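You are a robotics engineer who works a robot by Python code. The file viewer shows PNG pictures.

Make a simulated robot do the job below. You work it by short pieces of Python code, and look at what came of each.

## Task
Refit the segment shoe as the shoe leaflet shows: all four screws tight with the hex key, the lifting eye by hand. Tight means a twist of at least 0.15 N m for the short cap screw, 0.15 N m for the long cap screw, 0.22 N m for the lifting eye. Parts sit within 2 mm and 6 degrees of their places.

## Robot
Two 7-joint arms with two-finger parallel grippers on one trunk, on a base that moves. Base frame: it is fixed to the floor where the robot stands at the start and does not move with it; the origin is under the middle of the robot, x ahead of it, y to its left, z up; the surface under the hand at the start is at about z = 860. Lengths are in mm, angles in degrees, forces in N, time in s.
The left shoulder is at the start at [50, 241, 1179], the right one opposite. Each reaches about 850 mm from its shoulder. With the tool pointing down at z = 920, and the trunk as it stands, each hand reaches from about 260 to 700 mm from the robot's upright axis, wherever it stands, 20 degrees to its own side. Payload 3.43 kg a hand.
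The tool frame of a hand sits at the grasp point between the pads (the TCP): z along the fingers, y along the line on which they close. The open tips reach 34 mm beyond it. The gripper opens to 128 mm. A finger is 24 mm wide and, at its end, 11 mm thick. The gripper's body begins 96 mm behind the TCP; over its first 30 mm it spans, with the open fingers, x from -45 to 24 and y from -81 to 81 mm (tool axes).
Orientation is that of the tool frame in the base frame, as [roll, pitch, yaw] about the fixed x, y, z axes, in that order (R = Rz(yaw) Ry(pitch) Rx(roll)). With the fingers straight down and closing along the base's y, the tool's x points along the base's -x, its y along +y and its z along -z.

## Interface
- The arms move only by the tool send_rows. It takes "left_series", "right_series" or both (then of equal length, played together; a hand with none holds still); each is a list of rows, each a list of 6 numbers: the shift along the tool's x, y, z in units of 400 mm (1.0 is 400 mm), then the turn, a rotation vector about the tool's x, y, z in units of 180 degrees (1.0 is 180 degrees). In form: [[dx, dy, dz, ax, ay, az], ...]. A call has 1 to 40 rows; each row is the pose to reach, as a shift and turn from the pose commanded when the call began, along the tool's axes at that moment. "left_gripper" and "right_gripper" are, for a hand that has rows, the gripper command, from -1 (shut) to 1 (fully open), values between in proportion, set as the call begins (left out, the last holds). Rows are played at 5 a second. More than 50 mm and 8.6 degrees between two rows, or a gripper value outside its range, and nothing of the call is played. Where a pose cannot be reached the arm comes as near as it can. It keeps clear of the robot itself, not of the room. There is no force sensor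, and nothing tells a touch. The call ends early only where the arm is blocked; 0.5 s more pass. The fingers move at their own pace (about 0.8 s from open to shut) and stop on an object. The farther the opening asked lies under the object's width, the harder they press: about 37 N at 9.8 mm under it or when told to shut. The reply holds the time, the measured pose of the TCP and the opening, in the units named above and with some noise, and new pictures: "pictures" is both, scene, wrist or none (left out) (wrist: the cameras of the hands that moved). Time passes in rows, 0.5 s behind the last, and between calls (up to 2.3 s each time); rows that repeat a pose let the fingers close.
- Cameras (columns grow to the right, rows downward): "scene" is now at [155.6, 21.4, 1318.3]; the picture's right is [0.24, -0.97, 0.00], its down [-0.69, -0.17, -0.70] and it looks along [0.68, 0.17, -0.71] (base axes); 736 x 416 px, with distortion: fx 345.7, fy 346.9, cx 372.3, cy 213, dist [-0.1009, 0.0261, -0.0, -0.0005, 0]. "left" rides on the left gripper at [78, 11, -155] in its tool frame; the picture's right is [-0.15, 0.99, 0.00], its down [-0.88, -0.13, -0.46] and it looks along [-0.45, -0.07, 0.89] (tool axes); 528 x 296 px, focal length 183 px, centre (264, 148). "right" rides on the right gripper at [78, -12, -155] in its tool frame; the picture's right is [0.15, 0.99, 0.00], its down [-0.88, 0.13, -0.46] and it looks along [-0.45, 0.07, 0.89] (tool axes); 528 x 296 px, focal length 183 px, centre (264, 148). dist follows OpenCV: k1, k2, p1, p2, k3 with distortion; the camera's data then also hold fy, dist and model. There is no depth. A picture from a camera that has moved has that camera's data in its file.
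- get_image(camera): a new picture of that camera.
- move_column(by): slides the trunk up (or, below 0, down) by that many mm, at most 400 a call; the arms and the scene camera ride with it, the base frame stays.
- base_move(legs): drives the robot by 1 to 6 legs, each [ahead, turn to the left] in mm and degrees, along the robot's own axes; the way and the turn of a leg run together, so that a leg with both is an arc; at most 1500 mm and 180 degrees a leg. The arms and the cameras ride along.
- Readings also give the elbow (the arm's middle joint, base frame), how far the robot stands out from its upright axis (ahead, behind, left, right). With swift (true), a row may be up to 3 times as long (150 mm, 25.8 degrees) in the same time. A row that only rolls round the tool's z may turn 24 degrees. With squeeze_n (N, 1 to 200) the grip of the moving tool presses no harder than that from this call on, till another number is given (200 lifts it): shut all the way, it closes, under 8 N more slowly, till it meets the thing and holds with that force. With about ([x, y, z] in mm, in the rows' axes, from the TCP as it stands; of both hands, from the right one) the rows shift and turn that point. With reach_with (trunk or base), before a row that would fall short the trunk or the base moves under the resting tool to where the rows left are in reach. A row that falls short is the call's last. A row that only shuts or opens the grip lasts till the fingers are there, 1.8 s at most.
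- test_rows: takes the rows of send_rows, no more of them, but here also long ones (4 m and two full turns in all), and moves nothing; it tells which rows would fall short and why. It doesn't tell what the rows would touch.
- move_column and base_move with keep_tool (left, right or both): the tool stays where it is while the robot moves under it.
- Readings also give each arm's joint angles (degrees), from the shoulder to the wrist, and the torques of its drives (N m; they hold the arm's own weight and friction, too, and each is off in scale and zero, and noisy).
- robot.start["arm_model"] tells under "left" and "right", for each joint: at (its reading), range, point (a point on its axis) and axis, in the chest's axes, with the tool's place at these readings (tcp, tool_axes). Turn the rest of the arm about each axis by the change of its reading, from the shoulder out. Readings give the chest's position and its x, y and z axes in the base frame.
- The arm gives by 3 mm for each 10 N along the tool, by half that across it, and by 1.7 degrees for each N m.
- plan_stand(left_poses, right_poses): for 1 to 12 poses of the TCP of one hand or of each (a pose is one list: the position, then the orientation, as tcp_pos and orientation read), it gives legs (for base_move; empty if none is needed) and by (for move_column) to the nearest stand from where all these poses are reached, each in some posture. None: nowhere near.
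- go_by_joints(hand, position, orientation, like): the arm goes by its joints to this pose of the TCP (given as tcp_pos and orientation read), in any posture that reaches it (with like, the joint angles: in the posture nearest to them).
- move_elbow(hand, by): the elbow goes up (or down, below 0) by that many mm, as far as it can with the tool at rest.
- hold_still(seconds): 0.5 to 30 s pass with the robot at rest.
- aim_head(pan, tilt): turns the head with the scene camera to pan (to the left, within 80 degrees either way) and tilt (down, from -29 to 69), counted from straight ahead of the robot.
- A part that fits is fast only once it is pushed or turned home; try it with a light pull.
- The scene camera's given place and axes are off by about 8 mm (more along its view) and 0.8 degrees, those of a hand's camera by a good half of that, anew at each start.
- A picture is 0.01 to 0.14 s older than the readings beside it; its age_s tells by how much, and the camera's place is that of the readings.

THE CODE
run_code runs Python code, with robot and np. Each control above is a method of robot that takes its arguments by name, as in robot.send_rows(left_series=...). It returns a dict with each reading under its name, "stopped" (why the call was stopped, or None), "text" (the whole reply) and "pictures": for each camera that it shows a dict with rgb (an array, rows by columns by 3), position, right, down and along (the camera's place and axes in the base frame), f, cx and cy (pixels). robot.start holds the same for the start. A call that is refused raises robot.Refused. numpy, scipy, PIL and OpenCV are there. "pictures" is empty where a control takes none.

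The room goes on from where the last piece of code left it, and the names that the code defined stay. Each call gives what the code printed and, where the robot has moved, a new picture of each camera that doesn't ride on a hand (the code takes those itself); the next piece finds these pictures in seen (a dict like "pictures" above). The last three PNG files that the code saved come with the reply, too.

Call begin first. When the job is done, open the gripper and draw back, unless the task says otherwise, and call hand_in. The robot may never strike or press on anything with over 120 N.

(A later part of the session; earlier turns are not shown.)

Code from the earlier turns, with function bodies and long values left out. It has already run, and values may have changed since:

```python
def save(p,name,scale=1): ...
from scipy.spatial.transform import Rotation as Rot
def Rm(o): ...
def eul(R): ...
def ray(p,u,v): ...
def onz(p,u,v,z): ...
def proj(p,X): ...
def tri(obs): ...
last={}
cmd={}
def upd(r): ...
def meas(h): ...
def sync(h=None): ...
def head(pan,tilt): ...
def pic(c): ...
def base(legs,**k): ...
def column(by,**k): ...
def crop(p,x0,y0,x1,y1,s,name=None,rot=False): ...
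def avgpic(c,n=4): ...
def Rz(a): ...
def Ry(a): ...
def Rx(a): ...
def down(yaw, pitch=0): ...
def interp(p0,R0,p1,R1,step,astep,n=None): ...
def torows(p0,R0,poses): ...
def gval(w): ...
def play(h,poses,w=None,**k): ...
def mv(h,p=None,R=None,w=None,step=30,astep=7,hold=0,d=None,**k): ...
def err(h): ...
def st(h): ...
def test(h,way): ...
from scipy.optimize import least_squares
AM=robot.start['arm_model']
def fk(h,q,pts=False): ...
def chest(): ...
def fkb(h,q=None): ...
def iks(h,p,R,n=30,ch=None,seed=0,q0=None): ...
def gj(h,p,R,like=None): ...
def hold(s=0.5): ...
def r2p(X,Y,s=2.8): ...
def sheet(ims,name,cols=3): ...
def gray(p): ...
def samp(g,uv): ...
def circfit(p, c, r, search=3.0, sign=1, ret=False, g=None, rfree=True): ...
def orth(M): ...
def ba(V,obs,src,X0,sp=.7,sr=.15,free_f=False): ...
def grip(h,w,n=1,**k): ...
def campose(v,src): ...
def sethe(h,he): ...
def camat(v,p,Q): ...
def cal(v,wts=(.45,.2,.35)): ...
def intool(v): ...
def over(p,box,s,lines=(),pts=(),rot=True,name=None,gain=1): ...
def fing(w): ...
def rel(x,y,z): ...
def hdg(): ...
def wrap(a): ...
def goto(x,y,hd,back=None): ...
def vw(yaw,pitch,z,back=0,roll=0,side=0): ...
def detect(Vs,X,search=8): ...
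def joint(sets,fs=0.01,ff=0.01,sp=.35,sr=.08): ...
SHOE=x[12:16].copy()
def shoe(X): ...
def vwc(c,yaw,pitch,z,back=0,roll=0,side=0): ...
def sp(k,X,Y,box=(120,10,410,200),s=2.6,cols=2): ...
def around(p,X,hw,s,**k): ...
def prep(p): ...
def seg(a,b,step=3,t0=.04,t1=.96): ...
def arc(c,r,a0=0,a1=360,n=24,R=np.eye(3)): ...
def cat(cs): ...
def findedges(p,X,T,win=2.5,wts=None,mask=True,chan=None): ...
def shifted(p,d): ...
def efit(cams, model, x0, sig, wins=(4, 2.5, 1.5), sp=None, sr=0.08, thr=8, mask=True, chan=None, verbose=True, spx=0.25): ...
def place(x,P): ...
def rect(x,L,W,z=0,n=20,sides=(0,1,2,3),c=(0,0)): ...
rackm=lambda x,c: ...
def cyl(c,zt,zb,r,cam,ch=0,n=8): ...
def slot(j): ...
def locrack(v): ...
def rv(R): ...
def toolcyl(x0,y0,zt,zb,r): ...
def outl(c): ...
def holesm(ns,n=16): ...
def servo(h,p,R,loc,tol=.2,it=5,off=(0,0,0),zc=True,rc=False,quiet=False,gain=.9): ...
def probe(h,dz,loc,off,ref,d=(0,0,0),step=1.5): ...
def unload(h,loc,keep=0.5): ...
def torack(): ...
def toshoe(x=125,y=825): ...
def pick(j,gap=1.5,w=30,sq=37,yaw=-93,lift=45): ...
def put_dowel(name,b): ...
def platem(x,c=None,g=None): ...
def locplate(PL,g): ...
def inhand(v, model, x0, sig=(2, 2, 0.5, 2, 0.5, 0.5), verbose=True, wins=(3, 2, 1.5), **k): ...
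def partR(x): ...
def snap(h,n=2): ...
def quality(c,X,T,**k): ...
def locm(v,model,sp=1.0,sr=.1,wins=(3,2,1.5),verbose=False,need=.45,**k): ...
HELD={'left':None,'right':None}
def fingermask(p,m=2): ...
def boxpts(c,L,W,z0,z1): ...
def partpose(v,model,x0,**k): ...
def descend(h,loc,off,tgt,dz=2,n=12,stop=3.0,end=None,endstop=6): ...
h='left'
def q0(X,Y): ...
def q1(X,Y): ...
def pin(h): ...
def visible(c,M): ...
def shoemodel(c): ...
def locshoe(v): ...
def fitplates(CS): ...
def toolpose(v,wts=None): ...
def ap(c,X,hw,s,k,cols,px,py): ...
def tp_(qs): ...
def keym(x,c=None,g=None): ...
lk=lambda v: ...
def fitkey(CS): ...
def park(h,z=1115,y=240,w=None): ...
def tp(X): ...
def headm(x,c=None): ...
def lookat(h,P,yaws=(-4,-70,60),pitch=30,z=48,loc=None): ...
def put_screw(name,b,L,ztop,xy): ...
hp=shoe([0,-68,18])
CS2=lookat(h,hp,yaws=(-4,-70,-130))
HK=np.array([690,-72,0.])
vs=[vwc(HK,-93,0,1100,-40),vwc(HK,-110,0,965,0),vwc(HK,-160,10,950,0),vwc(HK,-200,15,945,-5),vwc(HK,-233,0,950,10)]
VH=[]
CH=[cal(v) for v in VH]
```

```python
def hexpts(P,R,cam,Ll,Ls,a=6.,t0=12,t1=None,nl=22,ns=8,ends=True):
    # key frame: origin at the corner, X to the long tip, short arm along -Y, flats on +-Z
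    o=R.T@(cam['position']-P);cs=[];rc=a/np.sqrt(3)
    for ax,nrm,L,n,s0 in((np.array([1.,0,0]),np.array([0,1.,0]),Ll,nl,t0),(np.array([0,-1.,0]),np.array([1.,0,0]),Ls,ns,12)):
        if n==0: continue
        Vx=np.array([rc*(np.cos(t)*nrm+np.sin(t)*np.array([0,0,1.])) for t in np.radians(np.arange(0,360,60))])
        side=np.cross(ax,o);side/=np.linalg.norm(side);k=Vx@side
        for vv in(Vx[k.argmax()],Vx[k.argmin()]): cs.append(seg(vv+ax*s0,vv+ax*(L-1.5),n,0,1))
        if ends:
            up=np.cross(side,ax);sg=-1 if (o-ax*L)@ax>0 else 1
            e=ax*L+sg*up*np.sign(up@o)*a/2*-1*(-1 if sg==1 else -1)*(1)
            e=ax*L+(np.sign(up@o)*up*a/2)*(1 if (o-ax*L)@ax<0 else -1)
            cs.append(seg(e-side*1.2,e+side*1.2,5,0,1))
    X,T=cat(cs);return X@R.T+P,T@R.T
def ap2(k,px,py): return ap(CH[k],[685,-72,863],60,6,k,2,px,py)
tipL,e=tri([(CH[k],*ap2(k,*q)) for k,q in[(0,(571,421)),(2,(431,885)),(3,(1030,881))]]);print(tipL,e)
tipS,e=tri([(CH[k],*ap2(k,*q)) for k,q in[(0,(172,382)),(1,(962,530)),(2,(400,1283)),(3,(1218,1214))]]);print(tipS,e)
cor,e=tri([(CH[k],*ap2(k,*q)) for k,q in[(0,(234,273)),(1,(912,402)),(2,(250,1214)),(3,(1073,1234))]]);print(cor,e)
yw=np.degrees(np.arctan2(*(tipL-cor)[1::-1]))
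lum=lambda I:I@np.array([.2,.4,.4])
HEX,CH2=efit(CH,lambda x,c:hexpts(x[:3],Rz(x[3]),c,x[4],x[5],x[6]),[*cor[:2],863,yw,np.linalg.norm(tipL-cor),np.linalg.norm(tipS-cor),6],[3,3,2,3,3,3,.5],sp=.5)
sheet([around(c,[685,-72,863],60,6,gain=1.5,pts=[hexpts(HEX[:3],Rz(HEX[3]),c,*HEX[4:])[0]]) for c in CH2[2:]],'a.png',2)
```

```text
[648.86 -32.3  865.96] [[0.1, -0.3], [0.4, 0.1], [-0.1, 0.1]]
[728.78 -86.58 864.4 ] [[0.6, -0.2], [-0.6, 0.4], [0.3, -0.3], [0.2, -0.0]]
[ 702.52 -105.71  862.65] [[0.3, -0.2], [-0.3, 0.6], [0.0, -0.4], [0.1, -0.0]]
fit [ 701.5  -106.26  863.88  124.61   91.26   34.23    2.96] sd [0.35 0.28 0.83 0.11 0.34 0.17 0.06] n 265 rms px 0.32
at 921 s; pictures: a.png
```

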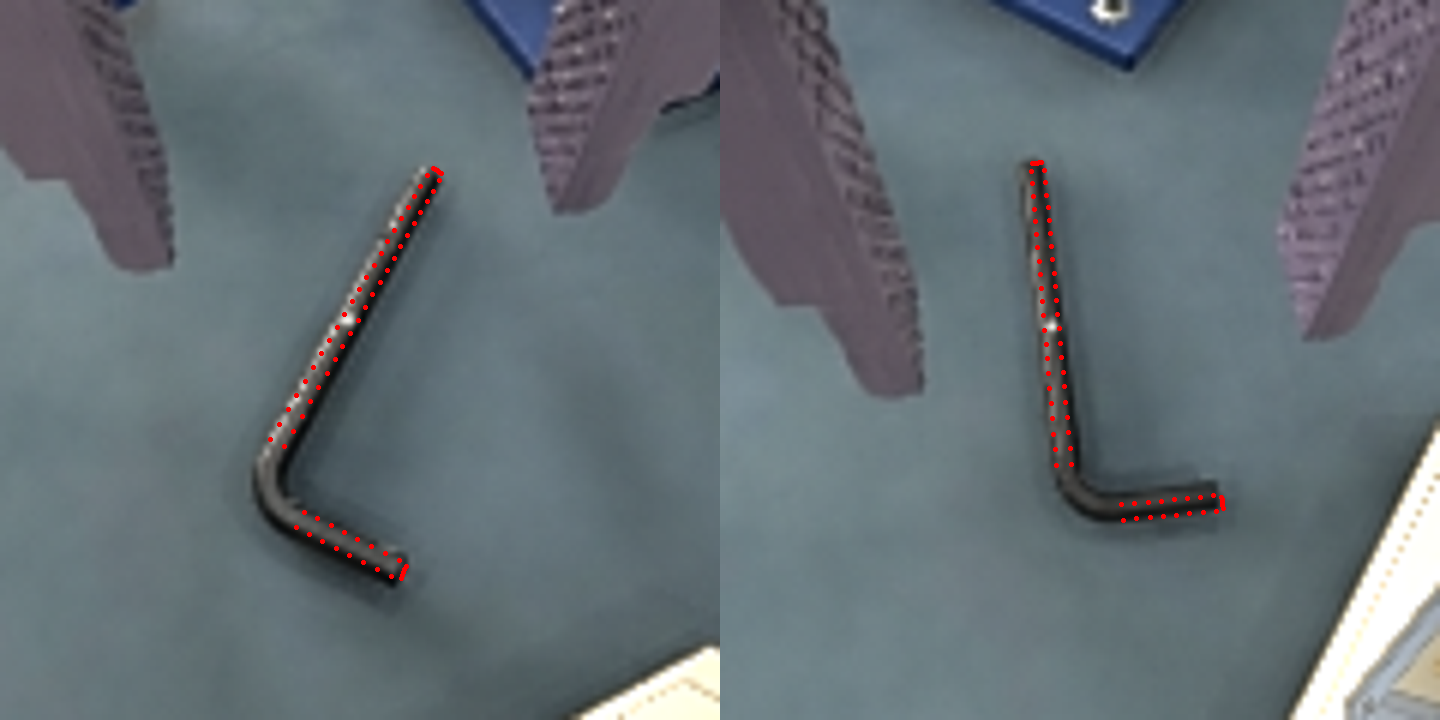

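```python
chroma=lambda I:3*(I[...,2]-I[...,0])
HEX,CH2=efit(CH,lambda x,c:hexpts(x[:3],Rz(x[3]),c,x[4],x[5],x[6]),[*cor[:2],863,yw,90,33,6],[3,3,.3,3,3,3,0],sp=.5,wins=(2,1.5,1.2),chan=chroma,thr=5)
sheet([around(c,[685,-72,863],60,6,gain=1.5,pts=[hexpts(HEX[:3],Rz(HEX[3]),c,*HEX[4:])[0]]) for c in CH2[2:]],'a.png',2)
```

```text
fit [ 702.65 -106.05  862.89  126.66   91.46   32.39    6.  ] sd [0.29 0.27 0.28 0.09 0.2  0.12] n 270 rms px 0.16
at 921 s; pictures: a.png
```

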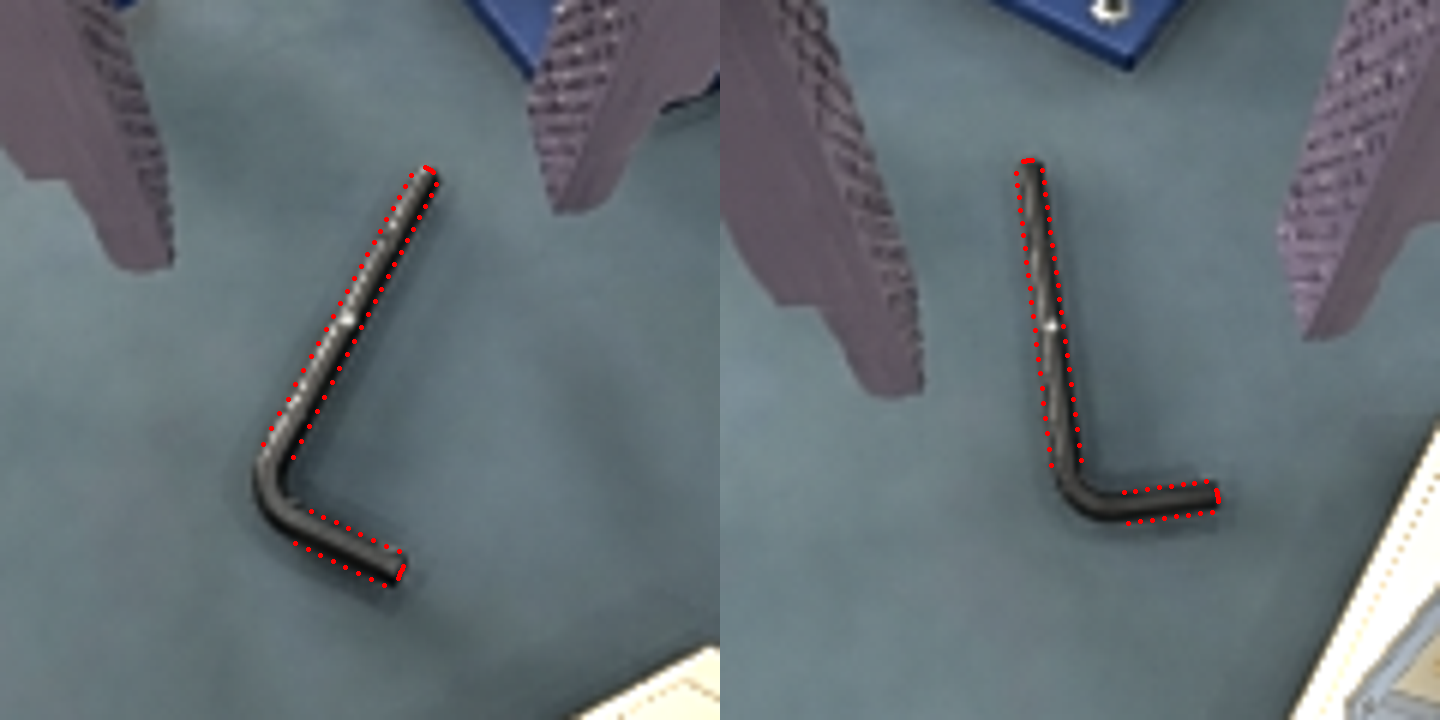

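```python
def ik1(h,p,R,q0,ch):
    c,C=ch;pl=C.T@(np.array(p,float)-c);Rl=C.T@R
    rg=np.array(AM[h]['range']);mid=rg.mean(1);hw=(rg[:,1]-rg[:,0])/2
    def f(q):
        a,B=fk(h,q);return np.r_[a-pl,200*Rot.from_matrix(B@Rl.T).as_rotvec(),2*((q-mid)/hw)**3]
    best=None
    for q7 in(-120,0,120):
        s=np.array(q0,float);s[6]=q7
        r=least_squares(f,s,bounds=(rg[:,0],rg[:,1]),max_nfev=40)
        if np.linalg.norm(r.fun[:6])<1.5 and np.sign(r.x[5])==np.sign(q0[5]):
            m=np.min(hw-np.abs(r.x-mid))
            if best is None or m>best[0]: best=(m,r.x)
    return best
def RL_(RK_): return np.stack([-RK_[:,0],RK_[:,1],-RK_[:,2]],1)
def RR_(RK_,s): y=s*RK_[:,2];z=RK_[:,0];return np.stack([np.cross(y,z),y,z],1)
ch0=(np.array([0,0,1205.]),np.eye(3));res=[]
for az in(30,60,90,120):
    for tilt in(30,45,60):
        RK_=Rz(az)@Ry(tilt)   # long leg heads to azimuth az and dips by tilt
        Pk=np.array([440,0,1050.])-RK_[:,0]*45
        pl=Pk+RK_[:,0]*73.5+RK_[:,2]*31; pr=Pk+RK_[:,0]*12
        a=ik1('left',pl,RL_(RK_),[90,40,-90,100,90,-90,0],ch0)
        bs=[ik1('right',pr,RR_(RK_,s),[90,40,-90,100,-90,90,0],ch0) for s in(1,-1)]
        print(az,tilt,a and (round(a[0]),a[1].round()),[b and (round(b[0]),b[1].round(),'short arm along tool x %+.0f'%(RR_(RK_,s)[:,0]@-RK_[:,1])) for b,s in zip(bs,(1,-1))])
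```

```text
30 30 (14, array([  97.,   11.,  -90.,   57.,  124., -101.,   80.])) [(0, array([  96.,   35., -101.,  144., -154.,   76.,    1.]), 'short arm along tool x -1'), (0, array([  54.,   30.,  -64.,  144., -160.,   90.,  148.]), 'short arm along tool x +1')]
30 45 (5, array([  90.,    6.,  -85.,   40.,  128., -110.,   73.])) [(9, array([ 104.,   33.,  -95.,  135., -124.,   72.,   -9.]), 'short arm along tool x -1'), (9, array([  80.,   30.,  -72.,  135., -130.,   90.,  158.]), 'short arm along tool x +1')]
30 60 None [(23, array([ 110.,   28.,  -94.,  121., -100.,   72.,  -22.]), 'short arm along tool x -1'), (15, array([ 104.,   28.,  -88.,  121., -103.,   78.,  157.]), 'short arm along tool x +1')]
60 30 (30, array([ 93.,  28., -83.,  83., 119., -85., 116.])) [(10, array([  58.,   52.,  -59.,  134., -118.,   48.,  -71.]), 'short arm along tool x -1'), (10, array([  54.,   51.,  -55.,  134., -118.,   50.,  107.]), 'short arm along tool x +1')]
60 45 (29, array([ 81.,  30., -73.,  78., 122., -86., 109.])) [(17, array([  86.,   47.,  -78.,  127., -104.,   57.,  -66.]), 'short arm along tool x -1'), (17, array([  81.,   46.,  -73.,  127., -105.,   60.,  113.]), 'short arm along tool x +1')]
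60 60 (25, array([ 69.,  29., -61.,  72., 126., -90., 102.])) [(27, array([100.,  36., -86., 117., -89.,  67., -67.]), 'short arm along tool x -1'), (27, array([100.,  36., -86., 117., -89.,  67., 113.]), 'short arm along tool x +1')]
90 30 (19, array([ 99.,  39., -90., 105., 111., -66., 153.])) [(36, array([  58.,   45.,  -52.,  108.,  -71.,   61., -131.]), 'short arm along tool x -1'), (36, array([ 68.,  49., -66., 108., -63.,  53.,  45.]), 'short arm along tool x +1')]
90 45 (27, array([ 82.,  47., -78., 108., 112., -59., 145.])) [(37, array([  79.,   43.,  -69.,  107.,  -73.,   65., -120.]), 'short arm along tool x -1'), (37, array([ 84.,  44., -76., 107., -69.,  61.,  59.]), 'short arm along tool x +1')]
90 60 (36, array([ 58.,  48., -57., 108., 112., -57., 133.])) [(41, array([  95.,   35.,  -83.,  103.,  -72.,   71., -112.]), 'short arm along tool x -1'), (41, array([ 98.,  35., -85., 103., -70.,  69.,  67.]), 'short arm along tool x +1')]
120 30 (15, array([  96.,   41.,  -84.,  121.,   88.,  -68., -157.])) [(10, array([  68.,   27.,  -56.,   75.,  -57.,   91., -162.]), 'short arm along tool x -1'), (35, array([ 84.,  32., -85.,  75., -36.,  80.,   7.]), 'short arm along tool x +1')]
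120 45 (14, array([  95.,   51.,  -93.,  130.,   75.,  -47., -154.])) [(16, array([  80.,   28.,  -68.,   80.,  -60.,   88., -156.]), 'short arm along tool x -1'), (36, array([ 93.,  30., -88.,  80., -46.,  79.,  17.]), 'short arm along tool x +1')]
120 60 (9, array([  98.,   58., -109.,  135.,   46.,  -24., -136.])) [(22, array([  93.,   26.,  -80.,   84.,  -62.,   86., -150.]), 'short arm along tool x -1'), (35, array([101.,  26., -92.,  84., -54.,  80.,  26.]), 'short arm along tool x +1')]
at 921 s; pictures: none, as the robot has not moved
```

```python
HEX0=HEX.copy(); RK0=Rz(HEX[3]); gp=HEX[:3]+RK0[:,0]*73.5; Rp=down(HEX[3]); LL,LS=91,32.2
lh=lambda v:locm(v,lambda c:hexpts(HEX[:3],RK0,c,LL,LS),sp=.6,chan=chroma,thr=5,wins=(2,1.5),need=.3)
mv(h,gp+[0,0,55],Rp,w=26,step=12);hold(.5)
c=servo(h,gp+[0,0,52],Rp,lh,tol=.8,it=2,gain=.7);print(c['q'])
mv(h,d=[0,0,-18],step=5)
c=servo(h,gp+[0,0,34],Rp,lh,tol=.6,it=2,gain=.5,zc=False);print(c['q'],meas(h)[0][2],c['tp'])
ims=[around(c,gp-RK0[:,0]*35,55,6,gain=1.5)]
dz=894.4-(c['tp'][2]+meas(h)[0][2])/2; mv(h,d=[0,0,dz],step=1.5,hold=1); hold(.5); st(h)
print(grip(h,0,squeeze_n=30));hold(.5);v=snap(h,3);ims.append(around(cal(v),gp-RK0[:,0]*35,55,6,gain=1.5))
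mv(h,d=[0,0,25],step=5);hold(.5);v=snap(h,3);ims.append(around(intool(v),[35,0,31],55,6,gain=1.5));st(h)
sheet(ims,'a.png',3)
```

```text
servo e [ 0.06 -0.02 -3.08] rot [-0.08  0.15 -0.08] true-cmd [-0.06  0.02  0.08]
  servo e [-0.1  -1.11 -0.49] rot [-0.08  0.09 -0.06] true-cmd [ 0.06  1.12 -0.35]
  servo e [ 0.09 -0.05 -0.64] rot [-0.04  0.17 -0.01] true-cmd [-0.06  0.84 -0.21]
(45, 70)
  servo e [ 0.65  0.15 -1.54] rot [-0.04  0.13 -0.01] true-cmd [-0.62  0.63  0.7 ]
  servo e [ 0.86 -0.2  -0.79] rot [-0.03  0.14 -0.11] true-cmd [-1.16  0.91 -0.05]
  servo e [-0.23 -0.2  -0.46] rot [-0.06  0.16 -0.09] true-cmd [-0.5   1.01 -0.38]
(41, 70) 899.6 [659.   -46.88 897.35]
left pos [658.9 -45.9 893.9] ori [-179.9, 0.0, -53.3] open 26.2 err [-0.6   2.    0.24  0.06 -0.08  0.04] q [86.2, 133.2, -105.4, 119.8, 82.9, -73.1, -153.7] t 930.2
5.6
left pos [659.8 -45.9 918.8] ori [-179.9, 0.1, -53.3] open 5.6 err [ 0.3   2.    0.14  0.14 -0.02  0.04] q [87.1, 134.4, -101.5, 120.8, 84.6, -77.4, -154.3] t 933.8
at 934 s; pictures: scene, a.png
```

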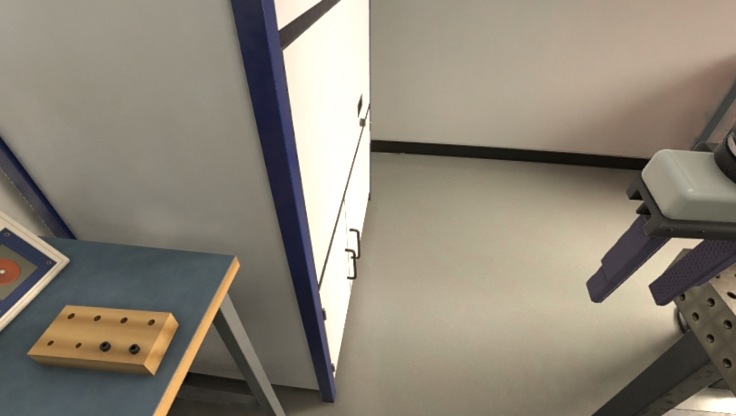

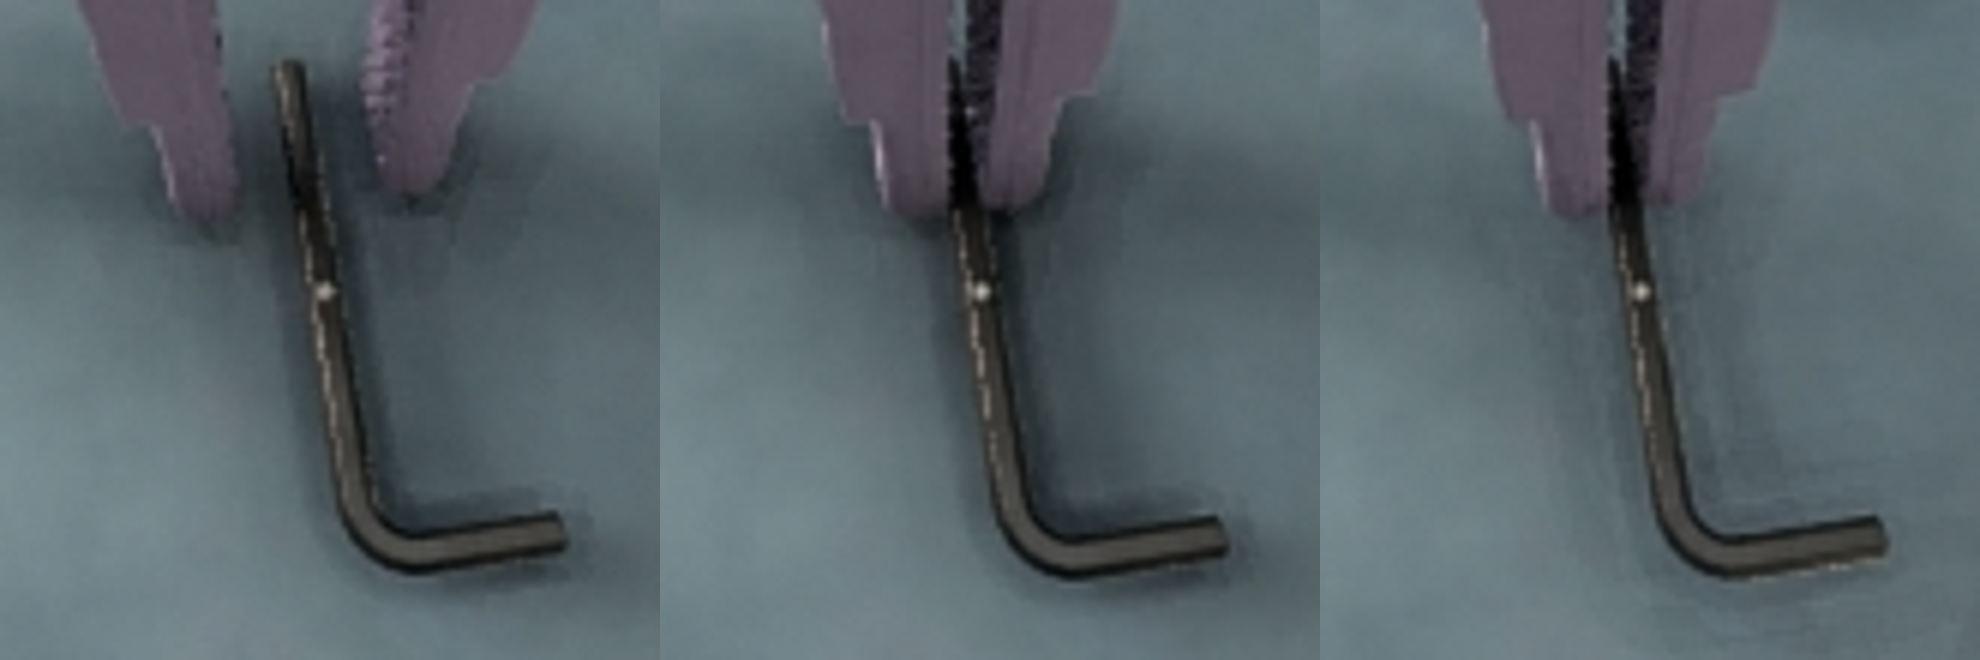

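```python
mv(h,[680,-80,1000],step=15); mv(h,[660,-110,1090],down(-160),step=20); mv(h,[600,-150,1110],down(-93,5),step=20); park(h)
goto(135,600,-3.4,back=1); pin(h); pin('right'); head(0,42)
hd=hdg(); RK1=Rz(hd+90)@Ry(45); Pk=rel(450,0,1040)-RK1[:,0]*45
pl=Pk+RK1[:,0]*73.5+RK1[:,2]*31
mv('right',rel(400,-300,1115))
mv(h,rel(450,120,1070),down(hd+45,0),step=20); mv(h,pl,RL_(RK1),step=15); hold(1); st(h)
pr=Pk+RK1[:,0]*12; RR1=RR_(RK1,1)
test('right',[(pr-RK1[:,0]*90,RR1),(pr,RR1)])
v=snap(h,3); around(intool(v),[35,0,31],55,6,gain=1.5,name='a.png')
```

```text
legs [[0.0, -1.3], [-498.1, 0.0], [0.0, 90.2]]
base [134.7, 603.0, -3.0] t 950.2
left pos [ 587.1  622.3 1042.5] ori [179.9, -45.0, -93.1] open 5.6 err [ 0.78  1.62  0.73  0.    0.07 -0.07] q [72.5, 44.9, -70.4, 104.7, 105.8, -62.5, 142.4] t 959.4
every row is in reach
at 959 s; pictures: scene, a.png
```

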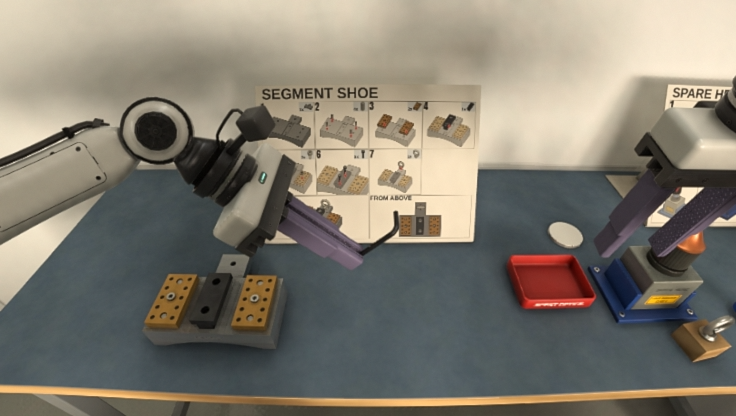

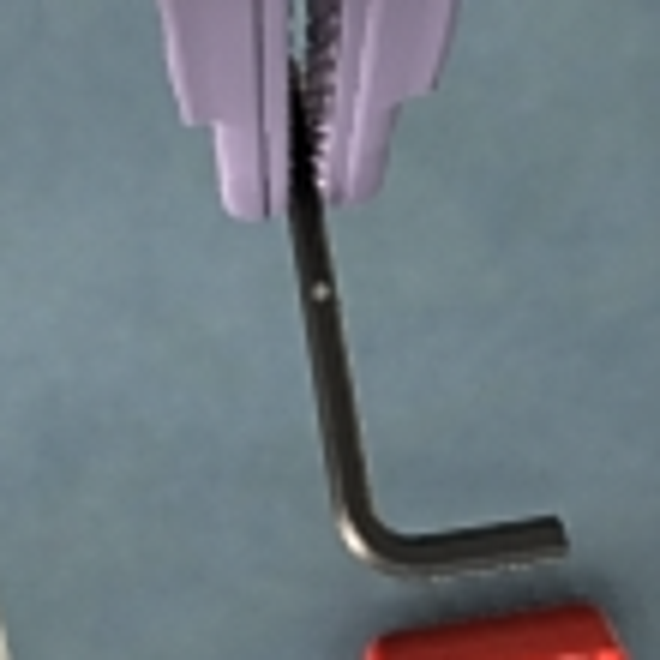

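```python
mv('right',pr-RK1[:,0]*120,RR1,w=40,step=20); mv('right',pr-RK1[:,0]*60,step=12); hold(1); st('right'); st('left')
def keyR(x,R0): return R0@Rot.from_rotvec(np.radians(x[3:6])).as_matrix()
def fit_hex(cams,P0,R0,sig=(2,2,2,1.5,1.5,1.5),**k):
    x,cs=efit(cams,lambda x,c:hexpts(P0+x[:3],keyR(x,R0),c,LL,LS,**k),np.zeros(6),sig,wins=(3,2,1.5),chan=chroma,thr=5);return P0+x[:3],keyR(x,R0)
cl=cal(snap('left',3));cr=cal(snap('right',4))
P0=cl['tp']+cl['tR']@[73.5,0,31];R0=np.stack([-cl['tR'][:,0],cl['tR'][:,1],-cl['tR'][:,2]],1)
Pm,Rm_=fit_hex([cl,cr],P0,R0)
print('key corner in right tool',cr['tR'].T@(Pm-cr['tp']),'axis',cr['tR'].T@Rm_[:,0],'normal',cr['tR'].T@Rm_[:,2])
sheet([around(c,Pm+Rm_[:,0]*30,60,6,gain=1.4,pts=[hexpts(Pm,Rm_,c,LL,LS)[0]]) for c in(cl,cr)],'a.png',2)
```

```text
right pos [ 581.3  513.2 1108.4] ori [135.0, 0.1, 176.9] open 39.8 err [ 0.81  0.2   2.64 -0.01 -0.1   0.  ] q [76.4, 46.5, -63.2, 104.5, -69.8, 71.0, -125.1] t 964.5
left pos [ 587.   622.3 1042.5] ori [179.9, -45.0, -93.1] open 5.6 err [ 0.68  1.62  0.73  0.    0.07 -0.07] q [73.4, 45.1, -71.7, 104.7, 106.4, -61.7, 142.1] t 964.5
fit [-0.3  -0.53 -0.34  1.86  1.01 -0.39] sd [0.08 0.13 0.13 0.51 0.22 0.15] n 97 rms px 0.23
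key corner in right tool [ 0.51 -1.75 49.85] axis [-0.   -0.02  1.  ] normal [-0.03  1.    0.02]
at 964 s; pictures: scene, a.png
```

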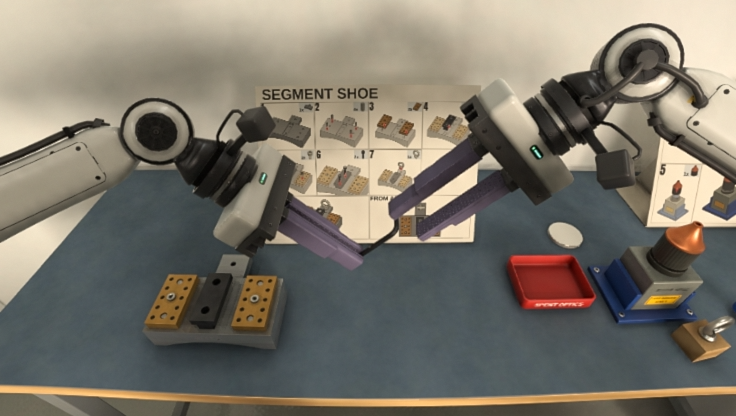

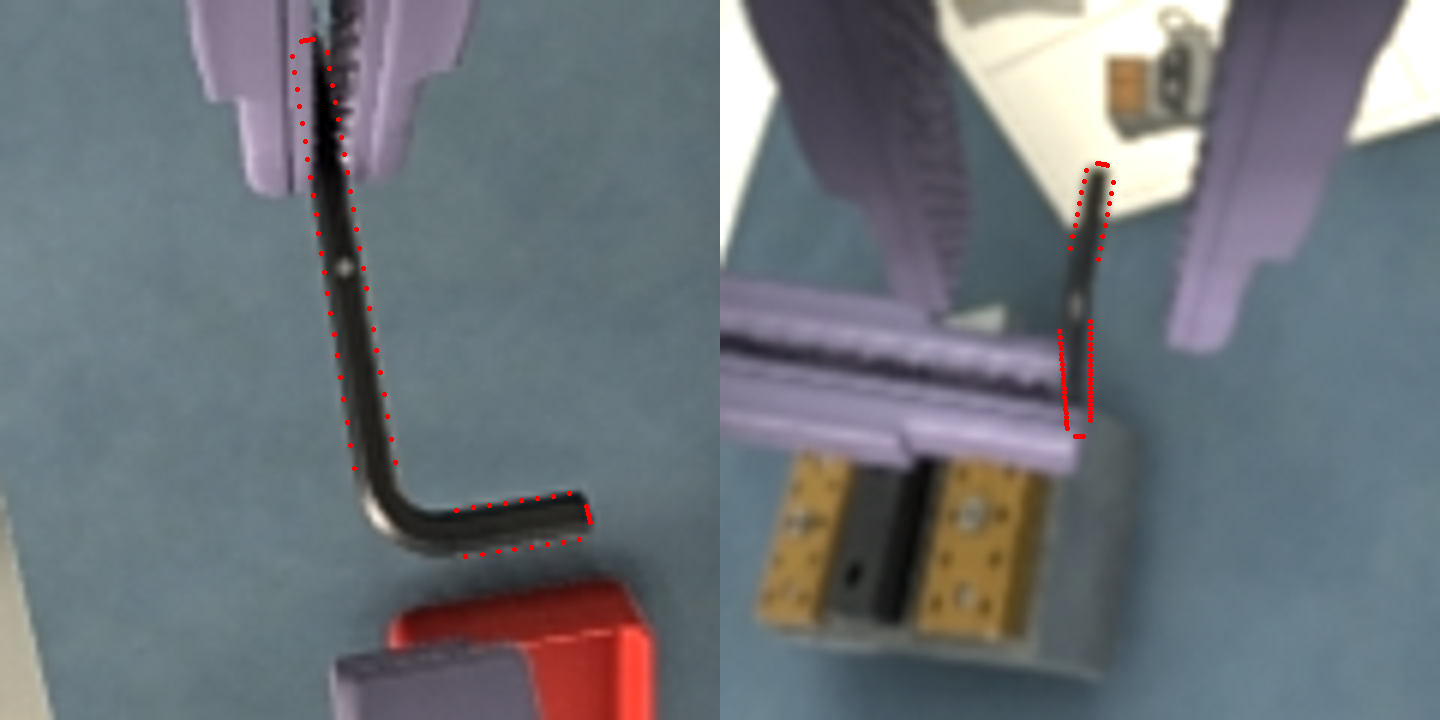

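```python
e=cr['tR'].T@(Pm-cr['tp'])
mv('right',d=RR1@[e[0],e[1],0],hold=1); mv('right',d=RR1@[0,0,e[2]+12],step=6); hold(1)
for it in range(2):
    cl=cal(snap('left',3));cr=cal(snap('right',4))
    Pm2,Rm2=fit_hex([cr],Pm,Rm_,sig=(1,1,1,.3,.3,.3))
    e=cr['tR'].T@(Pm2-cr['tp']);print('corner in right tool',e,'axis',cr['tR'].T@Rm2[:,0], 'by fk',cr['tR'].T@(Pm-cr['tp']))
    if abs(e[1])<.6: break
    mv('right',d=RR1@[0,.8*e[1],0],hold=1);hold(.5)
fl=[np.array(L)@cr['tR'].T+cr['tp'] for L in fing(last['right_opening'])]
sheet([around(cl,Pm+Rm_[:,0]*30,70,5,gain=1.4,pts=[hexpts(Pm,Rm_,cl,LL,LS)[0]],lines=fl),around(cr,Pm+Rm_[:,0]*30,70,5,gain=1.4,pts=[hexpts(Pm2,Rm2,cr,LL,LS)[0]])],'a.png',2)
```

```text
fit [-1.04  2.14 -1.69 -0.03 -0.35  0.12] sd [0.61 0.56 0.47 0.25 0.14 0.29] n 57 rms px 0.29
corner in right tool [-0.28  0.23 -9.7 ] axis [-0.   -0.01  1.  ] by fk [ -1.44  -0.04 -12.36]
at 969 s; pictures: scene, a.png
```

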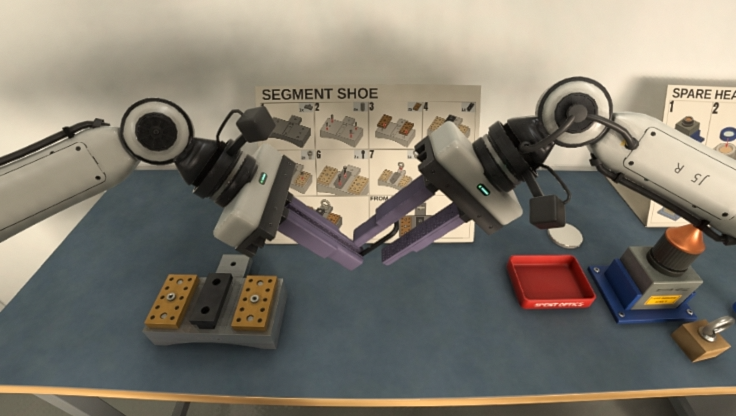

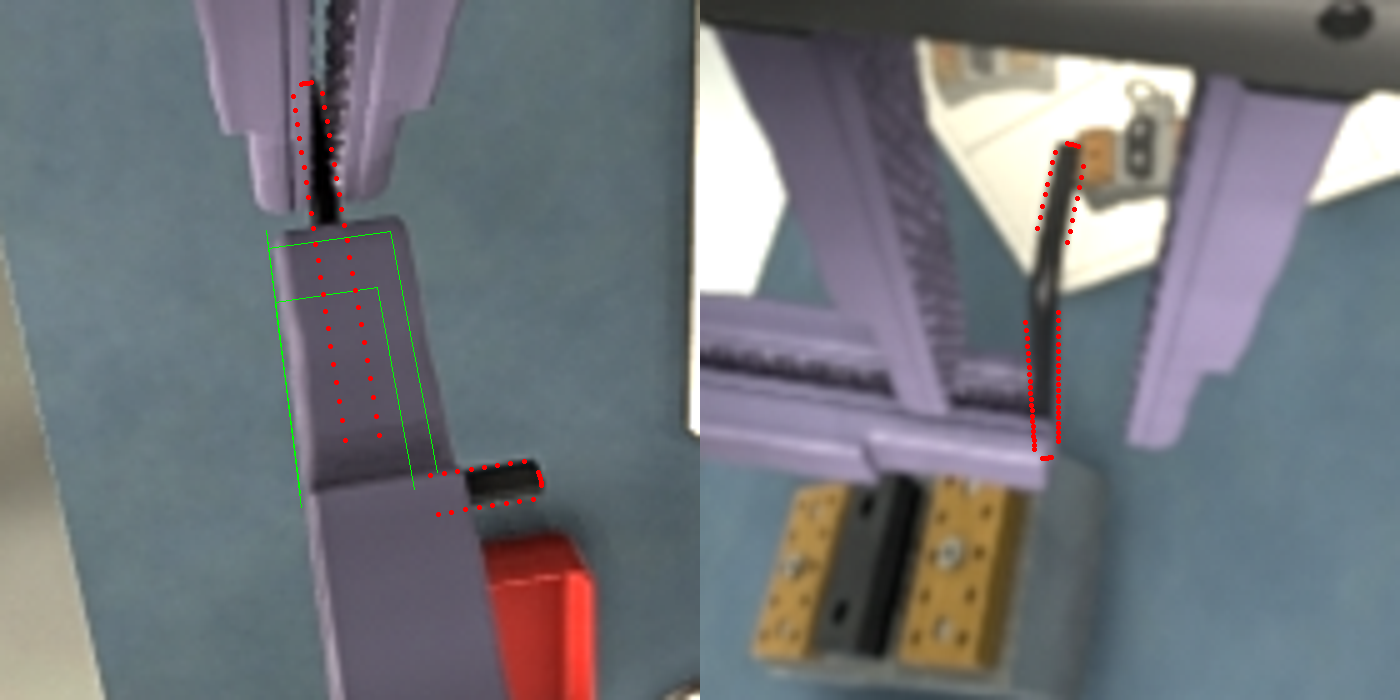

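```python
grip('right',14); print(grip('right',0,squeeze_n=200)); hold(.5); st('right')
assert 4<last['right_opening']<7
grip('left',40); mv('left',d=-cmd['left'][1][:,2]*45,step=10); hold(.5); st('right')
cl=cal(snap('left',3));cr=cal(snap('right',4))
sheet([around(c,Pm+Rm_[:,0]*45,70,5,gain=1.4) for c in (cl,cr)],'a.png',2)
```

```text
5.2
right pos [ 580.9  556.2 1063.6] ori [135.0, 0.1, 176.9] open 5.2 err [-1.37  0.74  2.81 -0.01 -0.1   0.  ] q [72.7, 41.2, -67.0, 104.6, -76.8, 65.1, -122.6] t 970.6
right pos [ 580.9  556.2 1063.6] ori [135.0, 0.1, 176.9] open 5.2 err [-1.37  0.74  2.81 -0.01 -0.1   0.  ] q [72.7, 41.2, -67.0, 104.6, -76.8, 65.1, -122.6] t 974.0
at 974 s; pictures: scene, a.png
```

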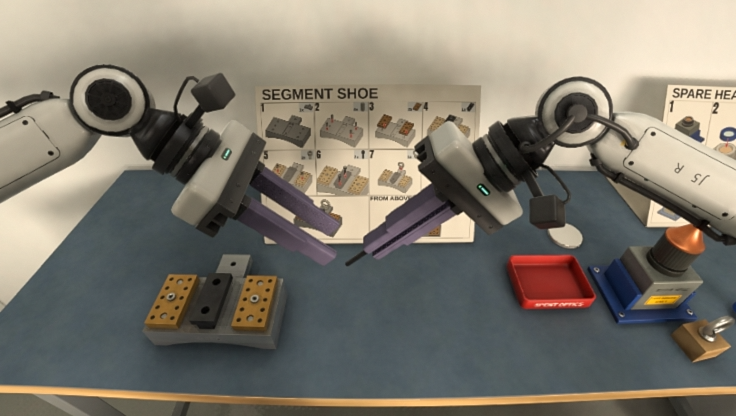

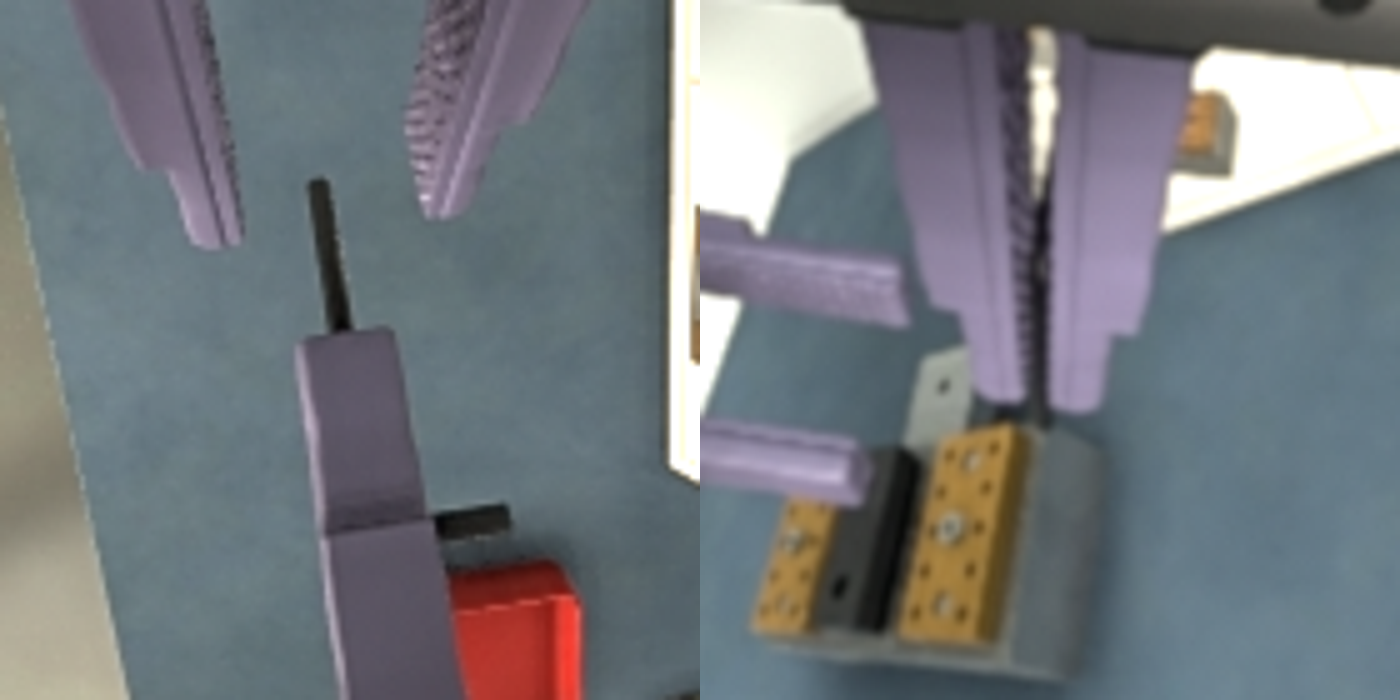

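```python
HELD['right']=[boxpts([0,0],8,8,30,81)]
mv('left',rel(440,150,1090),down(hd+45,0),step=20); mv('left',rel(400,260,1115),down(hd,10),w=128)
mv('right',rel(420,-200,1115),down(hd,5),step=20)
goto(135,820,-3.4); pin('left'); pin('right'); head(0,42)
SL=shoe([0,68,18]); SR=shoe([0,-68,18])
def obs_pose(P,dy=75,z=985): return (np.array([P[0],P[1],0])+Rz(SHOE[3])@[0,dy,z],down(SHOE[3]-90,60))
test('left',[(SL+[0,150,130],down(-50,30)),obs_pose(SL)])
test('right',[(SL+[0,0,110],down(40))]+[(SL+[0,0,90],down(y)) for y in(40,-60,-160,-260)])
```

```text
legs [[0.0, -87.0], [-217.0, 0.0], [0.0, 86.7]]
base [133.0, 818.4, -2.2] t 989.9
every row is in reach
right hand would fall short: row 5 (row 5: joint 7 at its end (1 is at the shoulder); short by 0.0 mm and 37.0 degrees; another posture of the arm reaches the last pose; with reach_with the robot looks for a place from which the rows are in reach)
at 992 s; pictures: scene
```

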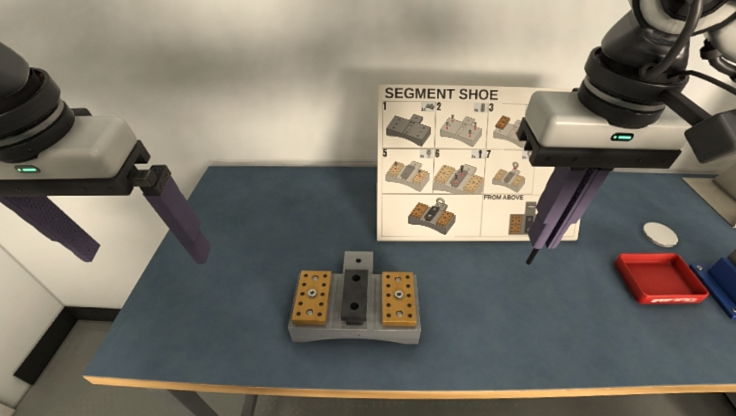

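```python
mv('left',SL+[0,170,140],down(-50,30),step=20); mv('left',*obs_pose(SL),step=15); st('left')
hr='right'; KT=np.array([-.8,0,80.])
mv(hr,SL+[0,0,130],down(0),step=20); mv(hr,SL+[0,0,92],step=10)
RY=[0]
def turnto(y,**k):
    p=k.pop('p',cmd[hr][0]); n=int(np.ceil(abs(y-RY[0])/120))
    for i in range(1,n+1): mv(hr,p,down(RY[0]+(y-RY[0])*i/n),astep=k.get('astep',15))
    RY[0]=y
def locside(v):
    M=shoemodel(cal(v)); return locm(v,lambda c:M,need=.3)
PAIRS=[]
for y in(0,-90,-180,-250):
    turnto(y);hold(.8);cr=locshoe(snap(hr,4));cl=locside(snap('left',4));PAIRS.append((cr,cl));print(y,cr['q'],cl['q'],cr['tp']-cmd[hr][0],cl['tp']-cmd['left'][0],last['right_joint angles'])
sheet([around(cl,SL+[0,0,20],40,9,gain=1.3,pts=[[cr['tp']+cr['tR']@KT]]) for cr,cl in PAIRS],'a.png',2)
over(cl,(100,0,430,220),4,pts=[shoemodel(cl)[0]],name='b.png')
```

```text
left pos [608.5 968.  984.3] ori [-179.8, 60.2, 86.7] open 127.7 err [ 0.12 -1.05 -0.7  -0.19  0.11 -0.12] q [58.4, 58.7, -69.6, 89.0, 134.4, -63.0, -82.5] t 996.1
0 (282, 354) (296, 421) [-0.93 -0.57 -0.42] [-0.05 -0.37 -0.43] [91.4, -6.3, -88.5, 65.7, -89.0, 91.7, -110.3]
-90 (173, 236) (289, 421) [-1.4  -2.41 -1.31] [-0.02 -0.12 -0.3 ] [92.0, -6.1, -89.3, 65.9, -88.4, 91.3, -20.0]
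-180 (306, 367) (297, 421) [-1.42 -1.93 -0.57] [-0.06 -0.34 -0.41] [92.5, -6.1, -90.1, 65.9, -87.4, 90.5, 69.7]
-250 (266, 324) (290, 421) [-2.04 -1.06 -0.08] [-0.01 -0.22 -0.34] [93.3, -6.3, -91.2, 65.8, -86.4, 90.0, 139.6]
at 1010 s; pictures: scene, a.png, b.png
```

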